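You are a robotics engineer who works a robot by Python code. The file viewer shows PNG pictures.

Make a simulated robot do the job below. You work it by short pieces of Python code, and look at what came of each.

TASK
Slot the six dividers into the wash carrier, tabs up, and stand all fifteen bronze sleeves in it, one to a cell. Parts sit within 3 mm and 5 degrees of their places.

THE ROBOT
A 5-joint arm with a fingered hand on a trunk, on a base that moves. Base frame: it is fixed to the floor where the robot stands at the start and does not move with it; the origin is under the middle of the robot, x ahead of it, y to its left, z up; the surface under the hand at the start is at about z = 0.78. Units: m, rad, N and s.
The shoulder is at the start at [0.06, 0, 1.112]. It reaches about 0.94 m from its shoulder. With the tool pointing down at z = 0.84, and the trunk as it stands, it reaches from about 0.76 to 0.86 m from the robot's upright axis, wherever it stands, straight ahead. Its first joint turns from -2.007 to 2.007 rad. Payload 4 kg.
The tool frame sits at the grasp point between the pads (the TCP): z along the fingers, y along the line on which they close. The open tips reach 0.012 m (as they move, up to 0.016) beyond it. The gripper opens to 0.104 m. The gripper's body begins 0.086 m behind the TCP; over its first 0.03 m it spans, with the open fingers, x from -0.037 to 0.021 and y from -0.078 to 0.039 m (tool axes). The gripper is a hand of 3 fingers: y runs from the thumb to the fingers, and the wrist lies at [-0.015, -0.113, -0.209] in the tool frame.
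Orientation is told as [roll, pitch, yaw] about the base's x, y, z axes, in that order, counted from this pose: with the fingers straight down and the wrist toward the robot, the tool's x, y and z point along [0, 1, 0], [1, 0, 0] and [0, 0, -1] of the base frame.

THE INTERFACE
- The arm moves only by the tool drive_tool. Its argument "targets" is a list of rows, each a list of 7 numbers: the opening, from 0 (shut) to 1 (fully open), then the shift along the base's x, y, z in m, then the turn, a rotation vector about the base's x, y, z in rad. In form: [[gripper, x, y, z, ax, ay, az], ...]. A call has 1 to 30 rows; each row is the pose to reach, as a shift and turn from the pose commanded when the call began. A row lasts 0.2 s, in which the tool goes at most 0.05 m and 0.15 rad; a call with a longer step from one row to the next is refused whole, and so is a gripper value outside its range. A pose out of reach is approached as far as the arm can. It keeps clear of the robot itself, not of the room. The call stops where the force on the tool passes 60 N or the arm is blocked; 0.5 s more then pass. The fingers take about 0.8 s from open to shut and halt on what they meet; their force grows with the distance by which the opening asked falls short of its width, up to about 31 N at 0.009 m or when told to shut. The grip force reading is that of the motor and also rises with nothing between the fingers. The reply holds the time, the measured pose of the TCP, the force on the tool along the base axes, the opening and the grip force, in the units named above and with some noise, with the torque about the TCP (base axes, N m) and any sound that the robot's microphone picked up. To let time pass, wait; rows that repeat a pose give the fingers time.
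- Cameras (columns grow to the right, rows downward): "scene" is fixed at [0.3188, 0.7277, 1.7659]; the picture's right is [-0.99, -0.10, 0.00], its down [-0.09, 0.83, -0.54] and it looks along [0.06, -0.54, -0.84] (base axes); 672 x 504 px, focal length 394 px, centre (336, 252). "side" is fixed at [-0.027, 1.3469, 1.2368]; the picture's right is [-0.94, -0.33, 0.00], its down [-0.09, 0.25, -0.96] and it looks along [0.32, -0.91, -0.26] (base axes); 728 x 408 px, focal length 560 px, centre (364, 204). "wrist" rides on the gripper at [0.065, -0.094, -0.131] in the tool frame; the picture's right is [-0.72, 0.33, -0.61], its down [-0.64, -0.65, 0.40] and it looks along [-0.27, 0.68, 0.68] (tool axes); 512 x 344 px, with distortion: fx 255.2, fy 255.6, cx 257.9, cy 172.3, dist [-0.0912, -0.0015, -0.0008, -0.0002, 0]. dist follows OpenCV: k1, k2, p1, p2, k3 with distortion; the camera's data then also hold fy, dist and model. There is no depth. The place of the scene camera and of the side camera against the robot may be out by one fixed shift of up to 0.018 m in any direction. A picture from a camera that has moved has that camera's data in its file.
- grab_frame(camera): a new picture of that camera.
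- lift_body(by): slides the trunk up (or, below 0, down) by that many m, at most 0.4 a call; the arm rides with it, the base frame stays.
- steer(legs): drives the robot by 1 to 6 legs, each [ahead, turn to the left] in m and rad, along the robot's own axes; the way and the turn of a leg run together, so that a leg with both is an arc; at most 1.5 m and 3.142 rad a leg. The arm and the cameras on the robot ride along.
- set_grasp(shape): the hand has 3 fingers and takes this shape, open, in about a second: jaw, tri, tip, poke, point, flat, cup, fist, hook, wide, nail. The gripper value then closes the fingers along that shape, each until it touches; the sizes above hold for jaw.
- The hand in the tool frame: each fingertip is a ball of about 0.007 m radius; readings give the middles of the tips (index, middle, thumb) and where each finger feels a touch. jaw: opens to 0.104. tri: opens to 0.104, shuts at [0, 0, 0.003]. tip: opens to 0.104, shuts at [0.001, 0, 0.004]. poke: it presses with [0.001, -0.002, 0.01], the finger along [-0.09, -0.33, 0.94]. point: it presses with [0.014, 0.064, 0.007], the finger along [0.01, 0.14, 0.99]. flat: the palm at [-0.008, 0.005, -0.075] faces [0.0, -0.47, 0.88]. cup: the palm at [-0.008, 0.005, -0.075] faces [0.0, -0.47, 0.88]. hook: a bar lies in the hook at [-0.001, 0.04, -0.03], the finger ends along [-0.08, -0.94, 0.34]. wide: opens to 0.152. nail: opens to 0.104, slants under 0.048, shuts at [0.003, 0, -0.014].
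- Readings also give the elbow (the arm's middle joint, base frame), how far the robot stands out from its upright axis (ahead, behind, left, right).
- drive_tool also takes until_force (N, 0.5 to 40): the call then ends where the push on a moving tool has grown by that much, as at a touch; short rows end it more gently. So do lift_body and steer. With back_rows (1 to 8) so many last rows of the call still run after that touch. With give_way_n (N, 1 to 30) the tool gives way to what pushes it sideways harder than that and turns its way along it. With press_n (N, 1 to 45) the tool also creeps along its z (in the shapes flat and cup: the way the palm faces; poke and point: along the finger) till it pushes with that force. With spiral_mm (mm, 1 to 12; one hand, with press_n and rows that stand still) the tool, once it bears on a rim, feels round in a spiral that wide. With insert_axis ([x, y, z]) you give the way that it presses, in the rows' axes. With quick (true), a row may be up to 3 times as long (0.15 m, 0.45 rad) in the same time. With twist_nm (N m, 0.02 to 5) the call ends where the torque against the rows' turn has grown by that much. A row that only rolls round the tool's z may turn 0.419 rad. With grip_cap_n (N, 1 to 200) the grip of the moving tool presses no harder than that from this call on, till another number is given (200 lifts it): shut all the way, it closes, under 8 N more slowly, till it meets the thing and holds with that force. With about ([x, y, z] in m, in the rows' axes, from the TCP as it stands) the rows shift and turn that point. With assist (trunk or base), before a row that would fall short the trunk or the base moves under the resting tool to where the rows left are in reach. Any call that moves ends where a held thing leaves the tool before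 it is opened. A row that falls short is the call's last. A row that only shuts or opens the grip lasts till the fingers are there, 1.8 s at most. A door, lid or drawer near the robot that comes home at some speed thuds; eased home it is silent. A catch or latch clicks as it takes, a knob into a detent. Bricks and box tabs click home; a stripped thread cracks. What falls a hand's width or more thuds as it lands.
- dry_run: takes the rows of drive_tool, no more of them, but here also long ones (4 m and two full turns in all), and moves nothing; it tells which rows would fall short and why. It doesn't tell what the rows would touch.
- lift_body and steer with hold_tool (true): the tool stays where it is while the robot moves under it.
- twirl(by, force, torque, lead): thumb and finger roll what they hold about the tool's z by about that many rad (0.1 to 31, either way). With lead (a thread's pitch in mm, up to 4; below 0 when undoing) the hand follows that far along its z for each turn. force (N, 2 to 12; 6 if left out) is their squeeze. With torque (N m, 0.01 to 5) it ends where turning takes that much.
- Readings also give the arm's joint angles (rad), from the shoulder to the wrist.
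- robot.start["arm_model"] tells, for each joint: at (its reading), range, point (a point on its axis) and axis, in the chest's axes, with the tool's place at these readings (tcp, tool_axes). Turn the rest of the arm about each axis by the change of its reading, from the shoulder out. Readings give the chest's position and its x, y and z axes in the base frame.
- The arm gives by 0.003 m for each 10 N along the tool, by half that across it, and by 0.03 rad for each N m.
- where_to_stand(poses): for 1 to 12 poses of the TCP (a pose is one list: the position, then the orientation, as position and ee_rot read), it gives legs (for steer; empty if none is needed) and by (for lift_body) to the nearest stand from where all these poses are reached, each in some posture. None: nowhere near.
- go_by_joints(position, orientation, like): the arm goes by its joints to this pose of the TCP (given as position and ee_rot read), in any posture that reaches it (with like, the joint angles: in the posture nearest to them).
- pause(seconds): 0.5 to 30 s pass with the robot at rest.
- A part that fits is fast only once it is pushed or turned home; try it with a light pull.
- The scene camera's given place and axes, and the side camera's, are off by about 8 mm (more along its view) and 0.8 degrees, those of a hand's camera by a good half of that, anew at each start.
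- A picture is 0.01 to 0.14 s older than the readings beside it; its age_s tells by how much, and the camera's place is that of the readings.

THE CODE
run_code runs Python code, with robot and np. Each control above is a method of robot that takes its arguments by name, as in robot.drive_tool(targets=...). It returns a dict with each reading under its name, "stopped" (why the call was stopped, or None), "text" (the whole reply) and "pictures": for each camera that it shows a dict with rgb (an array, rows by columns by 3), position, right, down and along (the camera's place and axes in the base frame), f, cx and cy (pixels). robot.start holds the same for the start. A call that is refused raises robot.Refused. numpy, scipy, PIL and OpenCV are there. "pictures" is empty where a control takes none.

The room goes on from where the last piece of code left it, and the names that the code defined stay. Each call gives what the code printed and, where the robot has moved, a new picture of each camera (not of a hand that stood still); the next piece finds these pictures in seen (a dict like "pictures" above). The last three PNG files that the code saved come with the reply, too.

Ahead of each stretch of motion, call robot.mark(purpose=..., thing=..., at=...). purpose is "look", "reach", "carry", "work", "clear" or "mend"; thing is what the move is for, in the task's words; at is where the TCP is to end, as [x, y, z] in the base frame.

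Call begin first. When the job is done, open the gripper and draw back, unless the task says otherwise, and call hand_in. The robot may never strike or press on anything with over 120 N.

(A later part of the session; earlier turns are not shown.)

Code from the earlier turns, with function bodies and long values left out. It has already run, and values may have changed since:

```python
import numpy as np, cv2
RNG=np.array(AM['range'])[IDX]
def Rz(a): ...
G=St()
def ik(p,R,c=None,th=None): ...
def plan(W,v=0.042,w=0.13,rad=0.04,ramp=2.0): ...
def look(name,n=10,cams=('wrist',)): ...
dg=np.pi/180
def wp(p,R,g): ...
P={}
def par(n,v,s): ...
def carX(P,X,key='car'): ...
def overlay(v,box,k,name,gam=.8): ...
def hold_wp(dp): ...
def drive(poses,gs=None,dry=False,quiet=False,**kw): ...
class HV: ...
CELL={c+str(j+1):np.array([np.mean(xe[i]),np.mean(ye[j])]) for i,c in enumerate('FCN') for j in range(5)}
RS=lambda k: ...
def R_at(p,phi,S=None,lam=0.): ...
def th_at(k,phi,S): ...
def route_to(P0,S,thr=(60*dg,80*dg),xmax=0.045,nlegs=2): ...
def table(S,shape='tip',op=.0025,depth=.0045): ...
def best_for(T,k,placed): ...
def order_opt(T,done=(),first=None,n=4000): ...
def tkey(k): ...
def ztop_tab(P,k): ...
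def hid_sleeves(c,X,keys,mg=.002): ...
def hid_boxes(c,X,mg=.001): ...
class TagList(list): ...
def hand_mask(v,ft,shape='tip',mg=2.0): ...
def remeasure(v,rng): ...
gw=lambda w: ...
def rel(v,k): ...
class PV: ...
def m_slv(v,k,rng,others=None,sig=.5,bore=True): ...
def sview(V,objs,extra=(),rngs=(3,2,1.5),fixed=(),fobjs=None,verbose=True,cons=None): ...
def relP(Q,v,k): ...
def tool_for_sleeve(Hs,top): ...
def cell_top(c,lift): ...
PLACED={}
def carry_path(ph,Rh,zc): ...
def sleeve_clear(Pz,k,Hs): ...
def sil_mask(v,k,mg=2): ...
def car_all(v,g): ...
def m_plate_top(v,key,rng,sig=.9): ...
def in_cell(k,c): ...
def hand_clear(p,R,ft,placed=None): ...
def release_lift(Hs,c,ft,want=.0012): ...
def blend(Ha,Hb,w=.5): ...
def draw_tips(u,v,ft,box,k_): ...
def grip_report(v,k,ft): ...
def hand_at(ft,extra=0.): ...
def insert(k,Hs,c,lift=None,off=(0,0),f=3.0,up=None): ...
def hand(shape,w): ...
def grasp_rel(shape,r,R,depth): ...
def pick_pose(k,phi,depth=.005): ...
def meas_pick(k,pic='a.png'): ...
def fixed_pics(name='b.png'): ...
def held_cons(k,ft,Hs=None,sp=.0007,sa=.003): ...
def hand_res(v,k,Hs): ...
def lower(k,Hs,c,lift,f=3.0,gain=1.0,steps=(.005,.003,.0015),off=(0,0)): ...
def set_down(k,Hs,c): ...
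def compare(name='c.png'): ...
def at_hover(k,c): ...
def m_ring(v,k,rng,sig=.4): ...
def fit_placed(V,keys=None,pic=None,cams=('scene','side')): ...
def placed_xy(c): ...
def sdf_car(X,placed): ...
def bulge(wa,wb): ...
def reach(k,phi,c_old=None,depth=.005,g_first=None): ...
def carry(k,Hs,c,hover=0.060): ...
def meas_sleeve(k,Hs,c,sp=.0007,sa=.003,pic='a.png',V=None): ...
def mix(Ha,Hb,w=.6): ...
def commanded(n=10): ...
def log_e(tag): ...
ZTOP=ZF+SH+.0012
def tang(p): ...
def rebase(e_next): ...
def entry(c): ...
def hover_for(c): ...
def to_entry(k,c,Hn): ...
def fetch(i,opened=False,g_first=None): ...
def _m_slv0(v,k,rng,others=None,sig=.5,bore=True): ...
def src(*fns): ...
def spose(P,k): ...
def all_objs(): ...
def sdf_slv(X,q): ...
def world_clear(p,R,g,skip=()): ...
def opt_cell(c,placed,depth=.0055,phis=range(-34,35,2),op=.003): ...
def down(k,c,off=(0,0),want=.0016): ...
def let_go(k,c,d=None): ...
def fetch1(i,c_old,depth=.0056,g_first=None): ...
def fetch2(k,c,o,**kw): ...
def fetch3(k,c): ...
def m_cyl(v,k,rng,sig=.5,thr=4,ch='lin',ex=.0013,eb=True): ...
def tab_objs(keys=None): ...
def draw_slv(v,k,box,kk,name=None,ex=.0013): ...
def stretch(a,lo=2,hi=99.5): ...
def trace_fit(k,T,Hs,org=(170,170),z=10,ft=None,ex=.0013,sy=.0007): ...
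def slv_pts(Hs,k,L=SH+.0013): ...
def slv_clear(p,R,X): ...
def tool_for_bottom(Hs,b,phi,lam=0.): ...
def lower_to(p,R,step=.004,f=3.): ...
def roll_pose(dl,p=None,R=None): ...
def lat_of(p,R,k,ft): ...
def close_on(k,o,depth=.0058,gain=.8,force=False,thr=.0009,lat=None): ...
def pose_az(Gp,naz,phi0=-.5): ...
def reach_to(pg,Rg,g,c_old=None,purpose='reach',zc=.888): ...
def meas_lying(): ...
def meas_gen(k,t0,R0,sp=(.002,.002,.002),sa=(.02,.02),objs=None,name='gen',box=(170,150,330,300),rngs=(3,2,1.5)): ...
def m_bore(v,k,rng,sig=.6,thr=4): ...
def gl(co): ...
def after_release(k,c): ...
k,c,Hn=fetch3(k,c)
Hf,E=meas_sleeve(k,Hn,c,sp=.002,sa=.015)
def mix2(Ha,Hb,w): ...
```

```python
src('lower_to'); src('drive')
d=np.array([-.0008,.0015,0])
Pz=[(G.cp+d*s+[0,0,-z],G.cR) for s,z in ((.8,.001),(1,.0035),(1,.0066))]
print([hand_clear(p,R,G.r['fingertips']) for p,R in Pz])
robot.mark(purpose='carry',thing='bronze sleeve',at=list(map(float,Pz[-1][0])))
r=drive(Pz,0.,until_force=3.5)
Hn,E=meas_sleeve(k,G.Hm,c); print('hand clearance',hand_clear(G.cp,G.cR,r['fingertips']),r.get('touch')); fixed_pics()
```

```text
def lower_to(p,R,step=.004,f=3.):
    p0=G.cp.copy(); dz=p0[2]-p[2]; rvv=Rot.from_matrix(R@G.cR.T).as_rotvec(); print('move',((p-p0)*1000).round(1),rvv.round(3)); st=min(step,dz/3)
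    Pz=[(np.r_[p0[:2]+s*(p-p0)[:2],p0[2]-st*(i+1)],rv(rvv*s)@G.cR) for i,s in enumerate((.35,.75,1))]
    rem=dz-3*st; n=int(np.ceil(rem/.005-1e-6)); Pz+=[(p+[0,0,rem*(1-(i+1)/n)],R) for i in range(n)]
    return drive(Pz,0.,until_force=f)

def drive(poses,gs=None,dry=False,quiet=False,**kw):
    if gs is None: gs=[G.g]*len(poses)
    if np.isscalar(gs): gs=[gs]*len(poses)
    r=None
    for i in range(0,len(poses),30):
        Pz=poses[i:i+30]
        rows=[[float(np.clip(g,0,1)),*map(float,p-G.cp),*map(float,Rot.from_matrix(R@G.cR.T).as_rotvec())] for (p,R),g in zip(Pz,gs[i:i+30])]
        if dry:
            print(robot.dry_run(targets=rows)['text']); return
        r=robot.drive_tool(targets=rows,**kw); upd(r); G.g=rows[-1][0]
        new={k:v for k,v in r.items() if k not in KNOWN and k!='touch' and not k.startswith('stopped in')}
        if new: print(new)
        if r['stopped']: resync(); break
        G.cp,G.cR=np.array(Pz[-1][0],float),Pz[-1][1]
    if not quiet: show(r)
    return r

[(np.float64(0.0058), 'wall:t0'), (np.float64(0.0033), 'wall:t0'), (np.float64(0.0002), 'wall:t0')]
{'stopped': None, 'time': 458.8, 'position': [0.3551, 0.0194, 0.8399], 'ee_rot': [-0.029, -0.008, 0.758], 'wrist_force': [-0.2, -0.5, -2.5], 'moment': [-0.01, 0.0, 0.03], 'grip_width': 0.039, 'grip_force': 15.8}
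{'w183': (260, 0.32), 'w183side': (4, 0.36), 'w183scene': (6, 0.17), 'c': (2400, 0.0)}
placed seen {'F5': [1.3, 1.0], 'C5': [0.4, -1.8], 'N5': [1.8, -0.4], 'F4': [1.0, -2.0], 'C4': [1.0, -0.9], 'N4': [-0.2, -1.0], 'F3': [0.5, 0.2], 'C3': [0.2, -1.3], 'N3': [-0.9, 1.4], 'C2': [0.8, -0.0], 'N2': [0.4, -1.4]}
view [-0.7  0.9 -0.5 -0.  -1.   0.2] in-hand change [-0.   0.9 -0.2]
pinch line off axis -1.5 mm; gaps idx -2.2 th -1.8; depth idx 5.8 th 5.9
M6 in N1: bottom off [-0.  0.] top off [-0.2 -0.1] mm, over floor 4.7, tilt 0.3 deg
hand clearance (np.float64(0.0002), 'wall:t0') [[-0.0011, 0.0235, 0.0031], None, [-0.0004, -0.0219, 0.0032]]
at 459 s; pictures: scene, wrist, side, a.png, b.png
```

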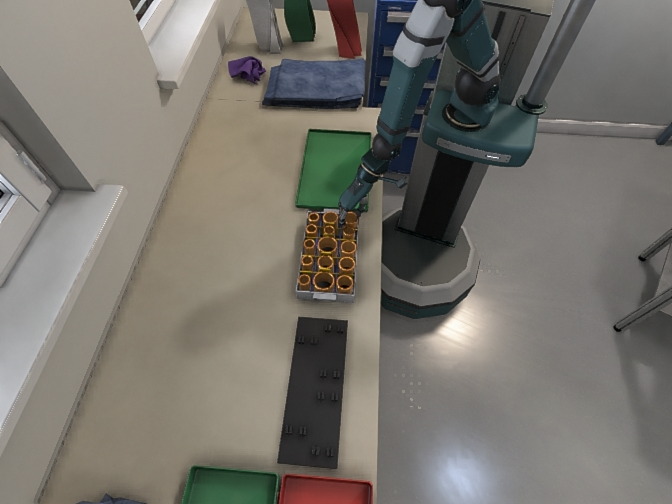

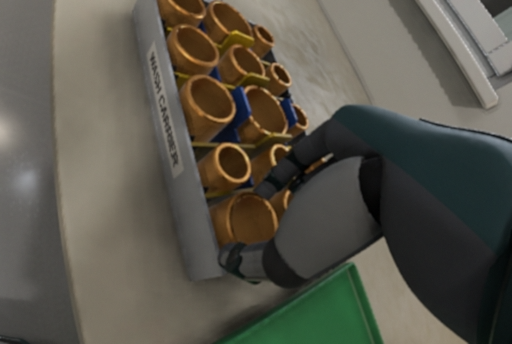

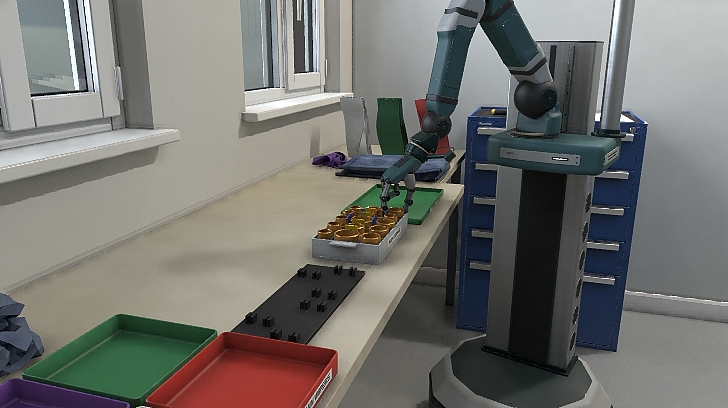

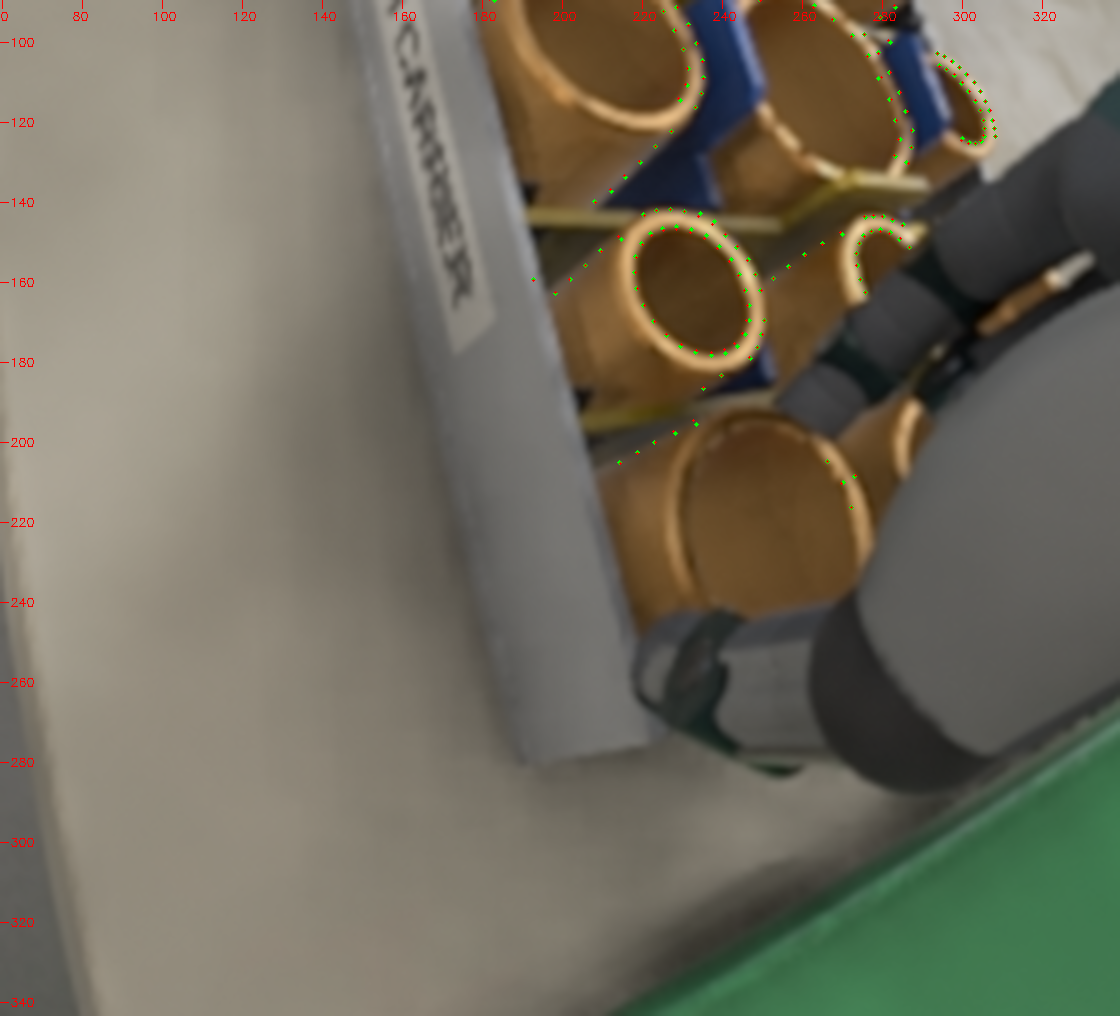

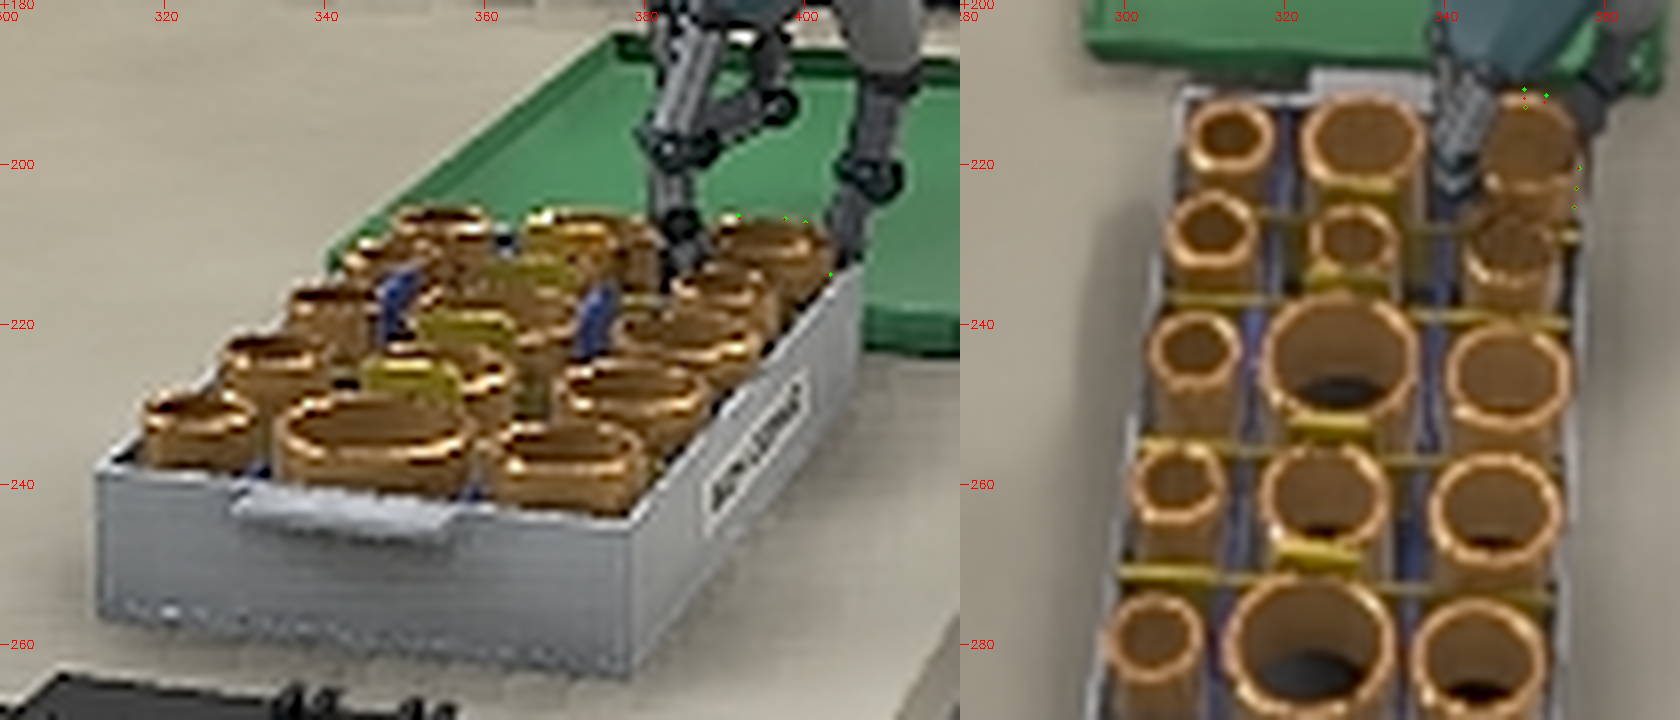

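```python
let_go(k,c); after_release(k,c); print(G.r['wrist_force'])
```

```text
open 0.0441 [[-0.0005, 0.0298, 0.0036], [-0.0092, -0.0014, -0.0586], [0.0011, -0.0303, 0.0028]] touch None {}
{'w184': (265, 0.31)}
{'F5': [1.3, 0.8], 'C5': [0.5, -2.1], 'N5': [2.0, -0.6], 'F4': [0.8, -2.2], 'C4': [0.9, -1.1], 'N4': [-0.2, -1.3], 'F3': [0.3, 0.1], 'C3': [-0.0, -1.5], 'N3': [-0.9, 1.3], 'C2': [0.8, 0.0], 'F2': [0.2, 0.0], 'N2': [0.3, -1.4], 'C1': [-0.7, -1.0], 'F1': [-1.8, 1.6], 'N1': [0.0, -0.5]} z, tilt [ 0.8348 -0.0003  0.0019]
pinch line off axis -1.9 mm; gaps idx 2.0 th 1.5; depth idx 2.6 th 2.6
[0.3, 0.3, -0.7]
at 460 s; pictures: scene, wrist, side, a.png
```

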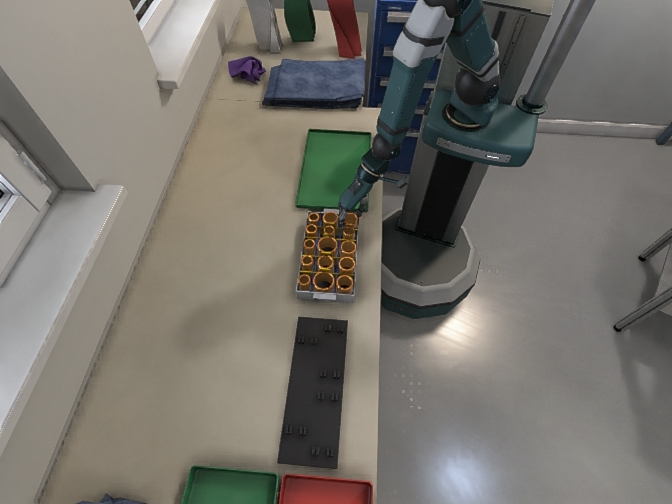

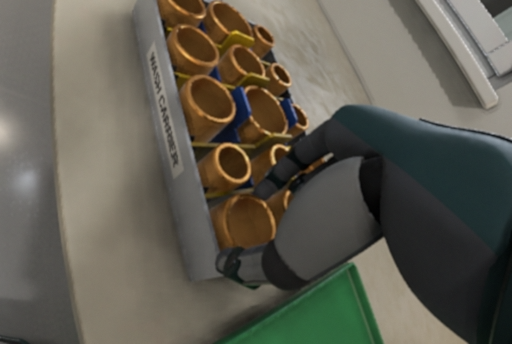

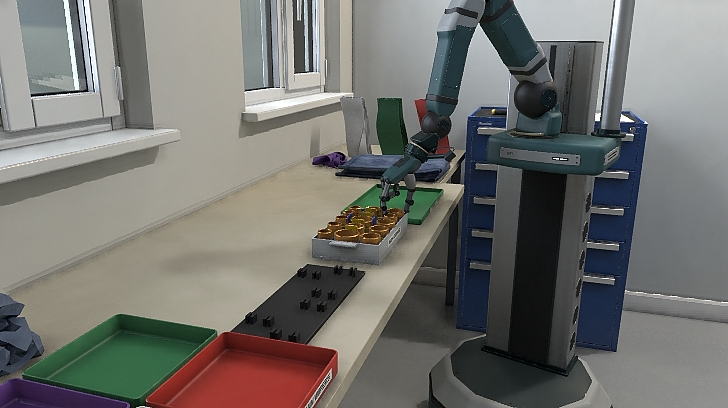

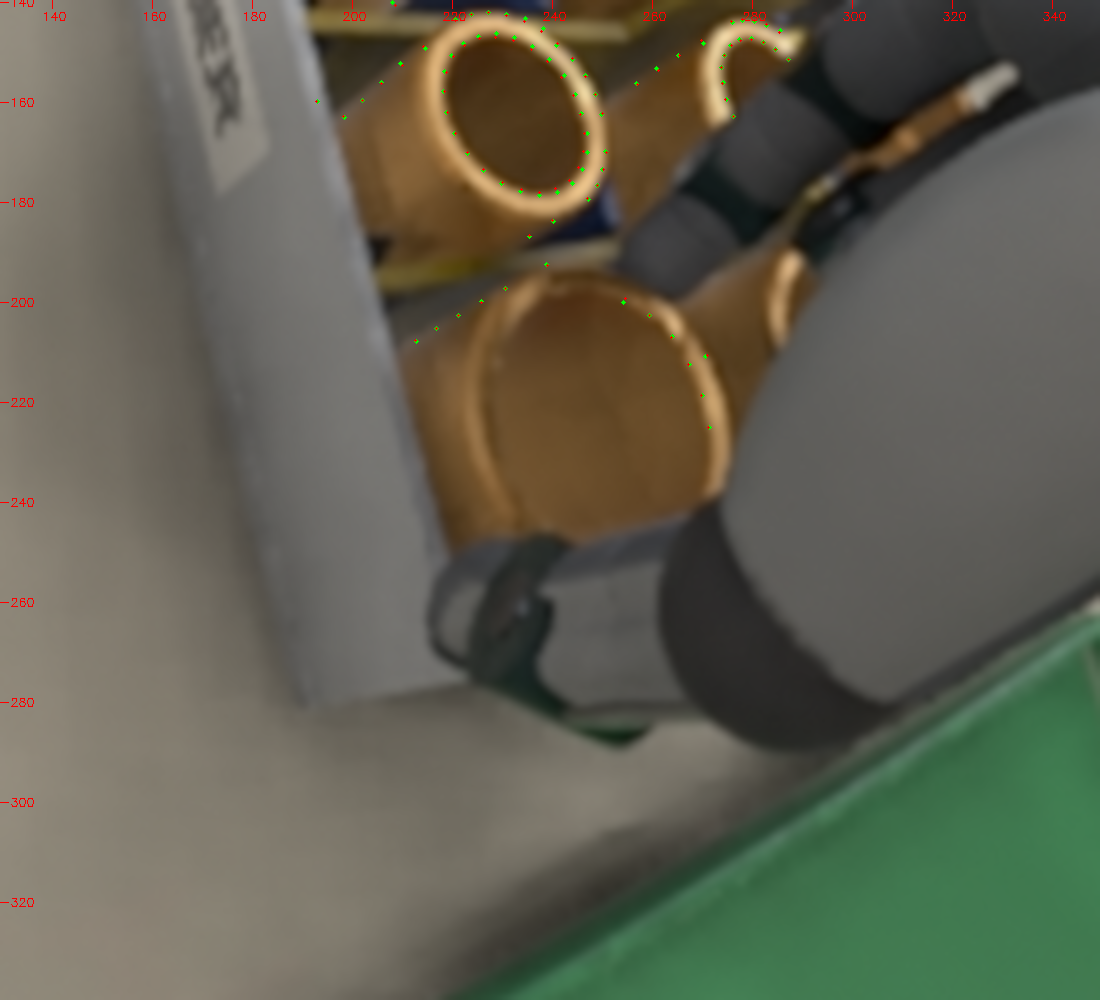

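```python
P[tkey(k)][2:]=[ZTOP,0,0]
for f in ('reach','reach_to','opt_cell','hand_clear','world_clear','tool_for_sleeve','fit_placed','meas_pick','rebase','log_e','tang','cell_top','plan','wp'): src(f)
print({c_:np.round(CELL[c_],4).tolist() for c_ in CELL})
```

```text
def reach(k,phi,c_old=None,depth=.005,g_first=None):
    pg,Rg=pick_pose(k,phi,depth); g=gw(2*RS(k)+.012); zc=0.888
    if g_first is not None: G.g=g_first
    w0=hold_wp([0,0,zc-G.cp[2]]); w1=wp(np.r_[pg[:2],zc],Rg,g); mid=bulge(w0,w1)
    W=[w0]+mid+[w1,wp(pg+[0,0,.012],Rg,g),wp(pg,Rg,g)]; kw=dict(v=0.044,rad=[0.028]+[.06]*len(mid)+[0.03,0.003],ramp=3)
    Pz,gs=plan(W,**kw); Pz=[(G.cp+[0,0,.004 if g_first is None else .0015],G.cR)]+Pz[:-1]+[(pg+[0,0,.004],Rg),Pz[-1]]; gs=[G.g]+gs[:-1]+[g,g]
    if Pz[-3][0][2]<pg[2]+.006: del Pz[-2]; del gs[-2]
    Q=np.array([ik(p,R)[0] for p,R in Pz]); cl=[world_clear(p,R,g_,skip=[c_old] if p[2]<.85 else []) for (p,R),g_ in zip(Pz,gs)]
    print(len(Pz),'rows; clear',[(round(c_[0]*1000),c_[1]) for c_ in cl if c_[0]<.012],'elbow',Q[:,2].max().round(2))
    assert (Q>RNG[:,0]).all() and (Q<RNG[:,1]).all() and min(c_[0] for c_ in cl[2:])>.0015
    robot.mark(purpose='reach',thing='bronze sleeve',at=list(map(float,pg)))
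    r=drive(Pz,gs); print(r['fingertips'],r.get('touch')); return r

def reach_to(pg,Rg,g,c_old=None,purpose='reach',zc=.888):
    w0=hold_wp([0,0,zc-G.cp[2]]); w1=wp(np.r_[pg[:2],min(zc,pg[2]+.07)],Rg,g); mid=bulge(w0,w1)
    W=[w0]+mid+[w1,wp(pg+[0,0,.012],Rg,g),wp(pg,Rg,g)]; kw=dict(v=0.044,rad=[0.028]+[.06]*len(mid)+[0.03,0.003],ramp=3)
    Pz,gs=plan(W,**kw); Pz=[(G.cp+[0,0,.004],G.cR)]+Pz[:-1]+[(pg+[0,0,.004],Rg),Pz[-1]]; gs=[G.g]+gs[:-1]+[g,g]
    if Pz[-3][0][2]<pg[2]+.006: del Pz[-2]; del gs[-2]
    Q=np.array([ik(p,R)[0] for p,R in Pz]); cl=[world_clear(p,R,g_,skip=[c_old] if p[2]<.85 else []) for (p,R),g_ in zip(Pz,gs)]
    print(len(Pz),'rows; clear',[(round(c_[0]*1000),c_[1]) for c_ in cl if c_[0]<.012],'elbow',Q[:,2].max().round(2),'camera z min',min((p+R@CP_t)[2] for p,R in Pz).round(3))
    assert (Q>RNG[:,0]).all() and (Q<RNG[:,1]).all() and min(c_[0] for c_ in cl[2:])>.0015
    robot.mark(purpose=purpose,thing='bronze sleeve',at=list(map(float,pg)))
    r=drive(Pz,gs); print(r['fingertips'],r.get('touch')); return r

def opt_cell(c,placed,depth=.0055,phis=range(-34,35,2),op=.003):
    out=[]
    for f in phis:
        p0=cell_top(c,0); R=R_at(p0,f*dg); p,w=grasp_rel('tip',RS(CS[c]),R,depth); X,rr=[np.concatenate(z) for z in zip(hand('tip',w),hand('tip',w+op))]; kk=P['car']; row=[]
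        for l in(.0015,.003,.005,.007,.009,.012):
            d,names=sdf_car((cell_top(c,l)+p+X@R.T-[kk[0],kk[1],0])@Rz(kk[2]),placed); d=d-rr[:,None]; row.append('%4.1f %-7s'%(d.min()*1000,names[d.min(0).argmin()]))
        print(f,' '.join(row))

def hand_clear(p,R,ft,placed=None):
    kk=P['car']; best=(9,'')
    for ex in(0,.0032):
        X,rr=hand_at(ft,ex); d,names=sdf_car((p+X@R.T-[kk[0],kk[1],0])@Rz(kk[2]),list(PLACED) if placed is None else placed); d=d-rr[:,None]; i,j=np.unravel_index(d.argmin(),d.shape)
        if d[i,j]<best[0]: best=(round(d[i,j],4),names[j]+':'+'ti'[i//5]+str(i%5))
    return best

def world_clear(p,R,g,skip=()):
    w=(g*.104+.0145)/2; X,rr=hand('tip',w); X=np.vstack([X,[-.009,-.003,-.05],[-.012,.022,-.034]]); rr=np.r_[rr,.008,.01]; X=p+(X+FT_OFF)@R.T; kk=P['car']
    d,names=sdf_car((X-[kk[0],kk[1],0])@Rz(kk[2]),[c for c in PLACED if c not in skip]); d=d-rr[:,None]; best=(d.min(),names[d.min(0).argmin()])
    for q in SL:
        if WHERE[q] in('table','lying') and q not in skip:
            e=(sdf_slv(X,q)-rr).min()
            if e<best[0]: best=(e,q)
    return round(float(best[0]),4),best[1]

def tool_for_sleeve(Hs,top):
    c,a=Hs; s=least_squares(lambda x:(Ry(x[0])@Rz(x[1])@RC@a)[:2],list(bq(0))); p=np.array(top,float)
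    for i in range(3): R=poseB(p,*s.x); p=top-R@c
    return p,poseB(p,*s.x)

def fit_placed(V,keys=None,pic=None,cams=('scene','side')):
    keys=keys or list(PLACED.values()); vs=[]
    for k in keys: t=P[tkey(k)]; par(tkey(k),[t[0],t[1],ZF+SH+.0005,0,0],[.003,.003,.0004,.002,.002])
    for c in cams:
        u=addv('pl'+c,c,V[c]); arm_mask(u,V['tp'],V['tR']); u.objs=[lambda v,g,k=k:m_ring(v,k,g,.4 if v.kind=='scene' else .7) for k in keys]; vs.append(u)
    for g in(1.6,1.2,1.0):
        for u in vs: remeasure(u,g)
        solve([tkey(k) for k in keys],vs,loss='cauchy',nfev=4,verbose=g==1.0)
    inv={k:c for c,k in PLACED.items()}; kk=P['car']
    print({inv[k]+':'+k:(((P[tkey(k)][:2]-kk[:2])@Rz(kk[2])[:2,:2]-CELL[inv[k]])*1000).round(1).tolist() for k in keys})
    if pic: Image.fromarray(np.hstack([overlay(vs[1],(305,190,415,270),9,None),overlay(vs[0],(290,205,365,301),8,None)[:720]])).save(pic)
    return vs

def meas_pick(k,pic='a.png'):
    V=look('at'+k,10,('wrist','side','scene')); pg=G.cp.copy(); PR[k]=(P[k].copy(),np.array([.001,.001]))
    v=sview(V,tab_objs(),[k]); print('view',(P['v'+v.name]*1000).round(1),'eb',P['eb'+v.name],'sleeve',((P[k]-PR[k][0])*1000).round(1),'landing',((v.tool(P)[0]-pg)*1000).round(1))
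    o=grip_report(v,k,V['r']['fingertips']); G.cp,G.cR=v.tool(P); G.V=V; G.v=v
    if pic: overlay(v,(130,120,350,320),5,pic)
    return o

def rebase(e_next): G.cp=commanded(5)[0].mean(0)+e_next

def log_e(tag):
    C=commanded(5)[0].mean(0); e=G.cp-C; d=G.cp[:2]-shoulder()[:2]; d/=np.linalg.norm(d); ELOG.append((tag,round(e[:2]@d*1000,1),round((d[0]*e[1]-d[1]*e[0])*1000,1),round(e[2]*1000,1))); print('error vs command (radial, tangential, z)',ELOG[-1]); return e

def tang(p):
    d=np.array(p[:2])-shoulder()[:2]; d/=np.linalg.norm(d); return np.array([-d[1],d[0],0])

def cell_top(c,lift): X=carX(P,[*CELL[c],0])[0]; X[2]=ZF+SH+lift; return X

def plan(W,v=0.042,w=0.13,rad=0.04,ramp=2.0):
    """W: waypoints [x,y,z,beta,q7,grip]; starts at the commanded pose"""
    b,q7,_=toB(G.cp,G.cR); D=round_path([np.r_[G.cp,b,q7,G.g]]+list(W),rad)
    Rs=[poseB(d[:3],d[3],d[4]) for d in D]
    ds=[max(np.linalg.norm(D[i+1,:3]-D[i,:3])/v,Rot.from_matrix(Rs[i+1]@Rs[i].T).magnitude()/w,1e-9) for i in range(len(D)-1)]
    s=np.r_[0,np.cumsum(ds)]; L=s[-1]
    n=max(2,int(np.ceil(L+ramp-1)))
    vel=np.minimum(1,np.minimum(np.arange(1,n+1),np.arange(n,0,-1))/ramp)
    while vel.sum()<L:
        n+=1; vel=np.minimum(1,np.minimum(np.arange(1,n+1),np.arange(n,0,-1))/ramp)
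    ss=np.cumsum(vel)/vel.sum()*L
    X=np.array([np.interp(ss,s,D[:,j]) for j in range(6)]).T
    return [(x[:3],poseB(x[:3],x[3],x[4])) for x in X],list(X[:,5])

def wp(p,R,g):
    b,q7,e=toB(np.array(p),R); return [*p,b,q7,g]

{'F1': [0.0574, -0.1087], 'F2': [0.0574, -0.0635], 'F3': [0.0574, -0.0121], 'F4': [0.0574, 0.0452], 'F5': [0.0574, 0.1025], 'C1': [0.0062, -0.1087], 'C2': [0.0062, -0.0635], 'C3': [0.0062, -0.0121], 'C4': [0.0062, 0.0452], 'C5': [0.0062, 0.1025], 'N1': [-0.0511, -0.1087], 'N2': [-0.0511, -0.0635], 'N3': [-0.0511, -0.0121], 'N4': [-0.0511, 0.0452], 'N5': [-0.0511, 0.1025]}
at 460 s; pictures: none, as the robot has not moved
```

```python
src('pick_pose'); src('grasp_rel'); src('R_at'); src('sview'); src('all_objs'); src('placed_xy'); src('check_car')
kk=P['car']; oth=[q for q in PLACED if q!='N3']
for depth in (.003,.004,.005):
    print('depth',depth)
    for f in range(-30,21,4):
        row=[]
        for off in ((-.0013,.0023),(0,0)):
            p0=cell_top('N3',0)+[*off,0]; R=R_at(p0,f*dg); p,w=grasp_rel('tip',RS('M4'),R,depth)
            for op in (0,.002,.004):
                X,rr=hand('tip',w+op); d,names=sdf_car((p0+p+X@R.T-[kk[0],kk[1],0])@Rz(kk[2]),oth); d=d-rr[:,None]; row.append('%4.1f %-5s'%(d.min()*1000,names[d.min(0).argmin()]))
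        print(f,'yaw %.0f'%np.degrees(np.arctan2(R[1,1],R[0,1])),' '.join(row))
```

```text
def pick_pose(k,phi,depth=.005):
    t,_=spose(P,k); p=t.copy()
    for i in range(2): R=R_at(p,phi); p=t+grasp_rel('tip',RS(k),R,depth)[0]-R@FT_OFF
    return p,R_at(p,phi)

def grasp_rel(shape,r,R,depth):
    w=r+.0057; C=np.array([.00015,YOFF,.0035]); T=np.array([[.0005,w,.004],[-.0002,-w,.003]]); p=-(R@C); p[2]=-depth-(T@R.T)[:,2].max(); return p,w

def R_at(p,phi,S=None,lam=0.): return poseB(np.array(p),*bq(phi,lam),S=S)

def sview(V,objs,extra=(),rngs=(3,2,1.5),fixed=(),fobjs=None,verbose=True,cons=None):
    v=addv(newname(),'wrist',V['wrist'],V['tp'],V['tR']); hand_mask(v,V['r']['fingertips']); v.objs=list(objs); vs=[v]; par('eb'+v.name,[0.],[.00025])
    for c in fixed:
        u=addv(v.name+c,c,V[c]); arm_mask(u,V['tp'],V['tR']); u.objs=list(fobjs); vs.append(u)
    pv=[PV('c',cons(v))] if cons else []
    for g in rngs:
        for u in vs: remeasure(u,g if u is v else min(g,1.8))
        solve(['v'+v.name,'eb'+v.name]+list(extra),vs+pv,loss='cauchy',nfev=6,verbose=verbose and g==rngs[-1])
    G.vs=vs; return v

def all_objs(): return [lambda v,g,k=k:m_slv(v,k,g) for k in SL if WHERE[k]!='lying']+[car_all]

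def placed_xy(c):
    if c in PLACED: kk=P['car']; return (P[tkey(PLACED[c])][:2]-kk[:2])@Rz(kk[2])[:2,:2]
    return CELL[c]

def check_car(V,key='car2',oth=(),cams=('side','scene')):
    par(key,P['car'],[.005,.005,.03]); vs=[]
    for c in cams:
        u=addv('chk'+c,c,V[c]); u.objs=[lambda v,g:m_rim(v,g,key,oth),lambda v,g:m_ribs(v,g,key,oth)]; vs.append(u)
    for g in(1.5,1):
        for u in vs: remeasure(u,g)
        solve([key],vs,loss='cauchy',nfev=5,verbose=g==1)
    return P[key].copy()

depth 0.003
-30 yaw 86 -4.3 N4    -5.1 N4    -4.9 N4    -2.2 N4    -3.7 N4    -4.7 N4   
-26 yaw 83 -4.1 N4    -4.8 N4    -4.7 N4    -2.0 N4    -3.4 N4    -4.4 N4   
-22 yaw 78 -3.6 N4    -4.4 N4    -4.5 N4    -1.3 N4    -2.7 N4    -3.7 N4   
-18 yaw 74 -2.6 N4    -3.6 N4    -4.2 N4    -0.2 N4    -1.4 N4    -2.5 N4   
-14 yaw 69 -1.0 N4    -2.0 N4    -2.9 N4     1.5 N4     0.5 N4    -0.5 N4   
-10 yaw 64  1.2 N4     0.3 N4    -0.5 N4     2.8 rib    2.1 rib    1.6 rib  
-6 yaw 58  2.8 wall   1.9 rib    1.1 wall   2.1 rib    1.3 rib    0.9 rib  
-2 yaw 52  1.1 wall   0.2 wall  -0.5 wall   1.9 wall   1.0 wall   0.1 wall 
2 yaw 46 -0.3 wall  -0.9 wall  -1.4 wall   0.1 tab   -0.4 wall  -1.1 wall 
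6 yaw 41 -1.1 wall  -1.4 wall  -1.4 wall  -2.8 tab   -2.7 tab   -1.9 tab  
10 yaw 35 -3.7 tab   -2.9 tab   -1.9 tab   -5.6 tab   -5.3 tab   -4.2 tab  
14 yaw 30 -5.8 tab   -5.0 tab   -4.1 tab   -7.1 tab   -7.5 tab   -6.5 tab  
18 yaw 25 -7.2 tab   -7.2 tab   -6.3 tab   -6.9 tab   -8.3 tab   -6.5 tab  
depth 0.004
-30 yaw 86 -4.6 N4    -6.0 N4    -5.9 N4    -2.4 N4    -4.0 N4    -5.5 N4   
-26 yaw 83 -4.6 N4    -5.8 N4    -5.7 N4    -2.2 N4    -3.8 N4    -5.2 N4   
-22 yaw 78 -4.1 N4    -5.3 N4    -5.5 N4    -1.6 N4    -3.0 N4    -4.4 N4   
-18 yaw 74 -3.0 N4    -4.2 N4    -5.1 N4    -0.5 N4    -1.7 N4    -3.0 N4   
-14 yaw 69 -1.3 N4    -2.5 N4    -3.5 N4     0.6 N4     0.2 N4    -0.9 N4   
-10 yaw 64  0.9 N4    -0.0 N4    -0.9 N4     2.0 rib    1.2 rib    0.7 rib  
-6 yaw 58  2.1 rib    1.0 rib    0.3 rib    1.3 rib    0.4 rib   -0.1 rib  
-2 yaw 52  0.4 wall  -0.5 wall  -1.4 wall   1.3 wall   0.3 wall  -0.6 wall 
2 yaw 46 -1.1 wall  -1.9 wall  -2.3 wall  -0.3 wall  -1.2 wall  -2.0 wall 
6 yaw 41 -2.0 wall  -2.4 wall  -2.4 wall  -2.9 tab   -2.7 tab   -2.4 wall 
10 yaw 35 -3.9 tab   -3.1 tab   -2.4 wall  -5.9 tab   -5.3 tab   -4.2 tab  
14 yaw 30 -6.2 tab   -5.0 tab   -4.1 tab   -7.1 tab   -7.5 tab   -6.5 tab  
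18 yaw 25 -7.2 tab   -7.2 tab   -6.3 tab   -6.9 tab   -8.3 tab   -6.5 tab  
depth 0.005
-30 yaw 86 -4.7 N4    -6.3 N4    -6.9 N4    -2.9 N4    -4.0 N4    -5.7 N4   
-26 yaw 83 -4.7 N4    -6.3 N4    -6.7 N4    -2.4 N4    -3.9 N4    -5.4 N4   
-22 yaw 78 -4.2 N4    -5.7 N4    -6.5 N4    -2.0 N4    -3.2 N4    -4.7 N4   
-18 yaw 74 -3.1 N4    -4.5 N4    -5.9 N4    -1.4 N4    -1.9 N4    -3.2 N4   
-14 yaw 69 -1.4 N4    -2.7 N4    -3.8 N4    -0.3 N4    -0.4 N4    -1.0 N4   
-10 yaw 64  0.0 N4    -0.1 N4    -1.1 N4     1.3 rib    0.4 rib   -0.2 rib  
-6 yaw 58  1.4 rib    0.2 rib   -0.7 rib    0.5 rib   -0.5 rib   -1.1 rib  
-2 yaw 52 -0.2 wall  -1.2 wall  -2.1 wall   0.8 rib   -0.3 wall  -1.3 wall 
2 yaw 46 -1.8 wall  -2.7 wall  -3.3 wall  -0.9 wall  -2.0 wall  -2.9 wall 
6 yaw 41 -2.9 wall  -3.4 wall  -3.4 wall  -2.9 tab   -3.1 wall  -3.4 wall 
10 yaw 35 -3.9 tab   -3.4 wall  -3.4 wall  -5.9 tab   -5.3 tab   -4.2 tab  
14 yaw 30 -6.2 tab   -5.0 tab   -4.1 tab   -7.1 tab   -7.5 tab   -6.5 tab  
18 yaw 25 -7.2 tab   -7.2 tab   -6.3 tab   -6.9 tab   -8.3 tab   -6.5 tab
at 460 s; pictures: none, as the robot has not moved
```

```python
k,c='M4','N3'; kk=P['car']
P[tkey(k)][:2]=carX(P,[*(np.array(CELL[c])+[-.0013,.0022]),0])[0][:2]
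pg,Rg=pick_pose(k,-8*dg,.0035); g=gw(2*RS(k)+.006); tg=tang(pg); print(pg,g,G.g)
rebase(.001*tg)
ph=pg+[0,0,.016]
W=[hold_wp([0,0,.878-G.cp[2]]),wp(np.r_[(pg+.007*tg)[:2],.878],Rg,g),wp(ph+[0,0,.006]+.002*tg,Rg,g),wp(ph,Rg,g)]
Pz,gs=plan(W,v=.04,rad=[.02,.012,.003],ramp=3); Pz=[(G.cp+[0,0,.004],G.cR)]+Pz; gs=[G.g]+gs
for (p,R),g_ in zip(Pz,gs): print(p.round(4),round(g_,3),world_clear(p,R,g_,skip=['N1'] if p[1]<.04 else []),ik(p,R)[0][0].round(4))
Q=np.array([ik(p,R)[0] for p,R in Pz]); print((Q>RNG[:,0]).all(),(Q<RNG[:,1]).all())
```

```text
[0.3523 0.1152 0.8358] 0.4687455273654475 0.4418224504423706
[0.355  0.0208 0.8437] 0.442 (0.0066, 'N2') 0.5925
[0.355  0.0208 0.8525] 0.442 (0.0114, 'N2') 0.5928
[0.3543 0.0287 0.8754] 0.444 (0.0298, 'tab') 0.5767
[0.3513 0.0651 0.878 ] 0.454 (0.0265, 'tab') 0.5068
[0.3482 0.1033 0.878 ] 0.464 (0.0264, 'tab') 0.4413
[0.3495 0.1174 0.8641] 0.469 (0.0185, 'N4') 0.422
[0.3523 0.1152 0.8518] 0.469 (0.0085, 'N4') 0.4288
True True
at 460 s; pictures: scene, wrist, side
```

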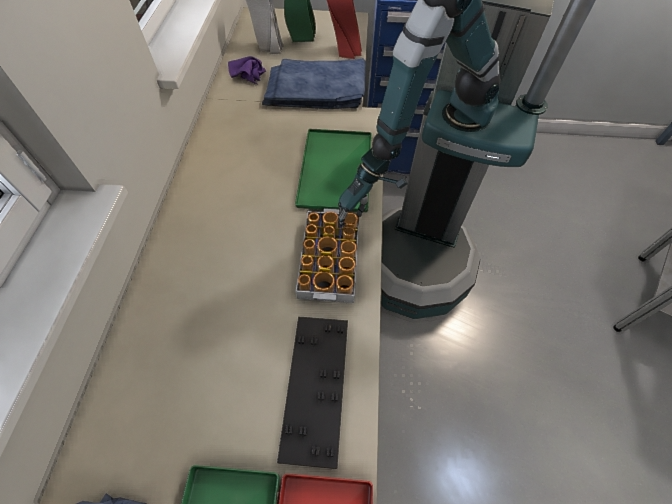

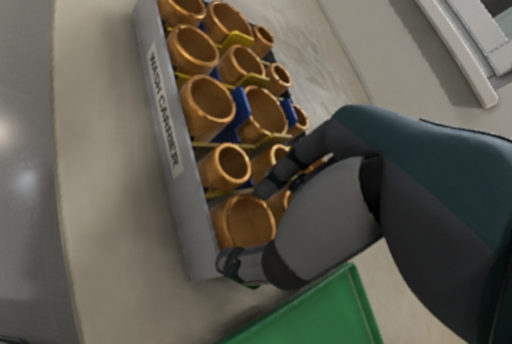

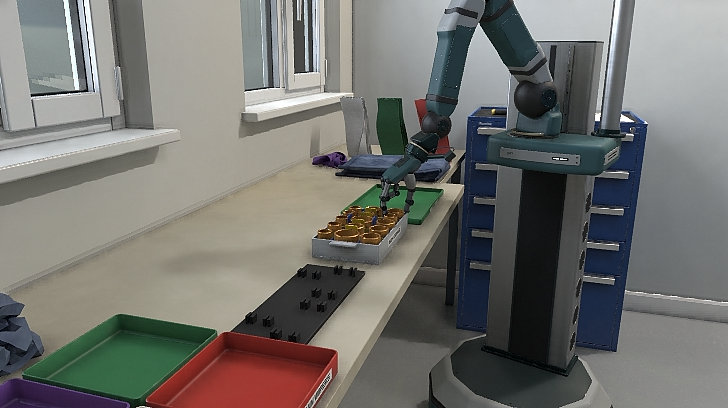

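```python
g=gw(2*RS(k)+.0066)
Pz=Pz[:5]+[(np.r_[(ph+.0065*tg)[:2],.870],Rg),(np.r_[(ph+.002*tg)[:2],.859],Rg),(ph,Rg)]
Pz=[(p,R if i<5 else R_at(p,-8*dg)) for i,(p,R) in enumerate(Pz)]
gs=[G.g]*3+[g]*5
print([world_clear(p,R,g_,skip=['N1'] if p[1]<.04 else []) for (p,R),g_ in zip(Pz,gs)])
robot.mark(purpose='mend',thing='bronze sleeve',at=list(map(float,pg)))
r=drive(Pz,gs); print(r['fingertips'],r.get('touch'))
V=look('fixN3',10,('wrist','side','scene')); pl=[tkey(q) for q in PLACED.values()]
for q in PLACED.values(): t=P[tkey(q)]; par(tkey(q),[t[0],t[1],ZTOP,0,0],[.002,.002,.0003,.002,.002])
v=sview(V,all_objs(),pl,rngs=(4,3,2,1.5)); print({c_:((placed_xy(c_)-CELL[c_])*1000).round(1).tolist() for c_ in PLACED}); print((P['v'+v.name]*1000).round(1))
o=grip_report(v,k,V['r']['fingertips']); overlay(v,(110,100,370,340),4,'a.png'); G.cp,G.cR=v.tool(P); G.v=v; G.V=V; G.e=log_e('N3 hover'); print('camera',V['wrist']['position'])
keep={q:P[tkey(q)].copy() for q in PLACED.values()}; fit_placed(V,pic='b.png')
for q in keep: P[tkey(q)]=keep[q]
```

```text
[(0.0066, 'N2'), (0.0114, 'N2'), (0.0298, 'tab'), (0.0261, 'tab'), (0.0263, 'tab'), (0.0238, 'N4'), (0.0139, 'N4'), (0.0084, 'N4')]
{'stopped': None, 'time': 461.8, 'position': [0.3571, 0.1157, 0.8535], 'ee_rot': [-0.138, 0.0, 1.065], 'wrist_force': [0.2, -0.2, -0.4], 'moment': [0.0, 0.0, -0.01], 'grip_width': 0.0487, 'grip_force': 0.0}
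[[0.0001, 0.0306, 0.0039], [-0.0089, -0.0039, -0.0468], [0.0001, -0.0315, 0.0032]] None
{'w185': (240, 0.39)}
{'F5': [0.8, 1.4], 'C5': [0.3, -0.9], 'N5': [1.5, 0.9], 'F4': [0.8, -2.2], 'C4': [0.9, -0.3], 'N4': [-0.2, -0.2], 'F3': [0.3, 0.1], 'C3': [-0.0, -1.6], 'N3': [-1.0, 1.8], 'C2': [0.5, -0.5], 'F2': [-0.2, -0.3], 'N2': [-0.0, -0.9], 'C1': [-0.5, -0.4], 'F1': [-2.1, 1.3], 'N1': [0.0, -0.5]}
[-0.1  0.8 -0.6  0.4 -0.7 -0.4]
pinch line off axis 1.8 mm; gaps idx 3.7 th 1.7; depth idx -11.8 th -12.4
error vs command (radial, tangential, z) ('N3 hover', np.float64(2.0), np.float64(-0.5), np.float64(-0.1))
camera [0.2381 0.0727 0.9734]
{'plscene': (258, 0.33), 'plside': (203, 0.33)}
{'F5:S1': [0.9, 1.7], 'C5:L1': [0.1, 0.3], 'N5:M1': [1.1, 1.5], 'F4:S2': [0.1, -2.0], 'C4:M2': [0.6, -0.1], 'N4:M3': [-0.3, 0.7], 'F3:S4': [0.4, 0.5], 'C3:L2': [0.7, -0.2], 'N3:M4': [-1.6, 3.2], 'C2:S5': [0.5, 0.2], 'F2:S3': [0.5, -0.2], 'N2:S6': [1.5, -2.8], 'C1:M5': [0.0, -2.2], 'F1:S7': [-1.4, 1.7], 'N1:M6': [1.4, -2.5]}
at 462 s; pictures: scene, wrist, side, a.png, b.png
```

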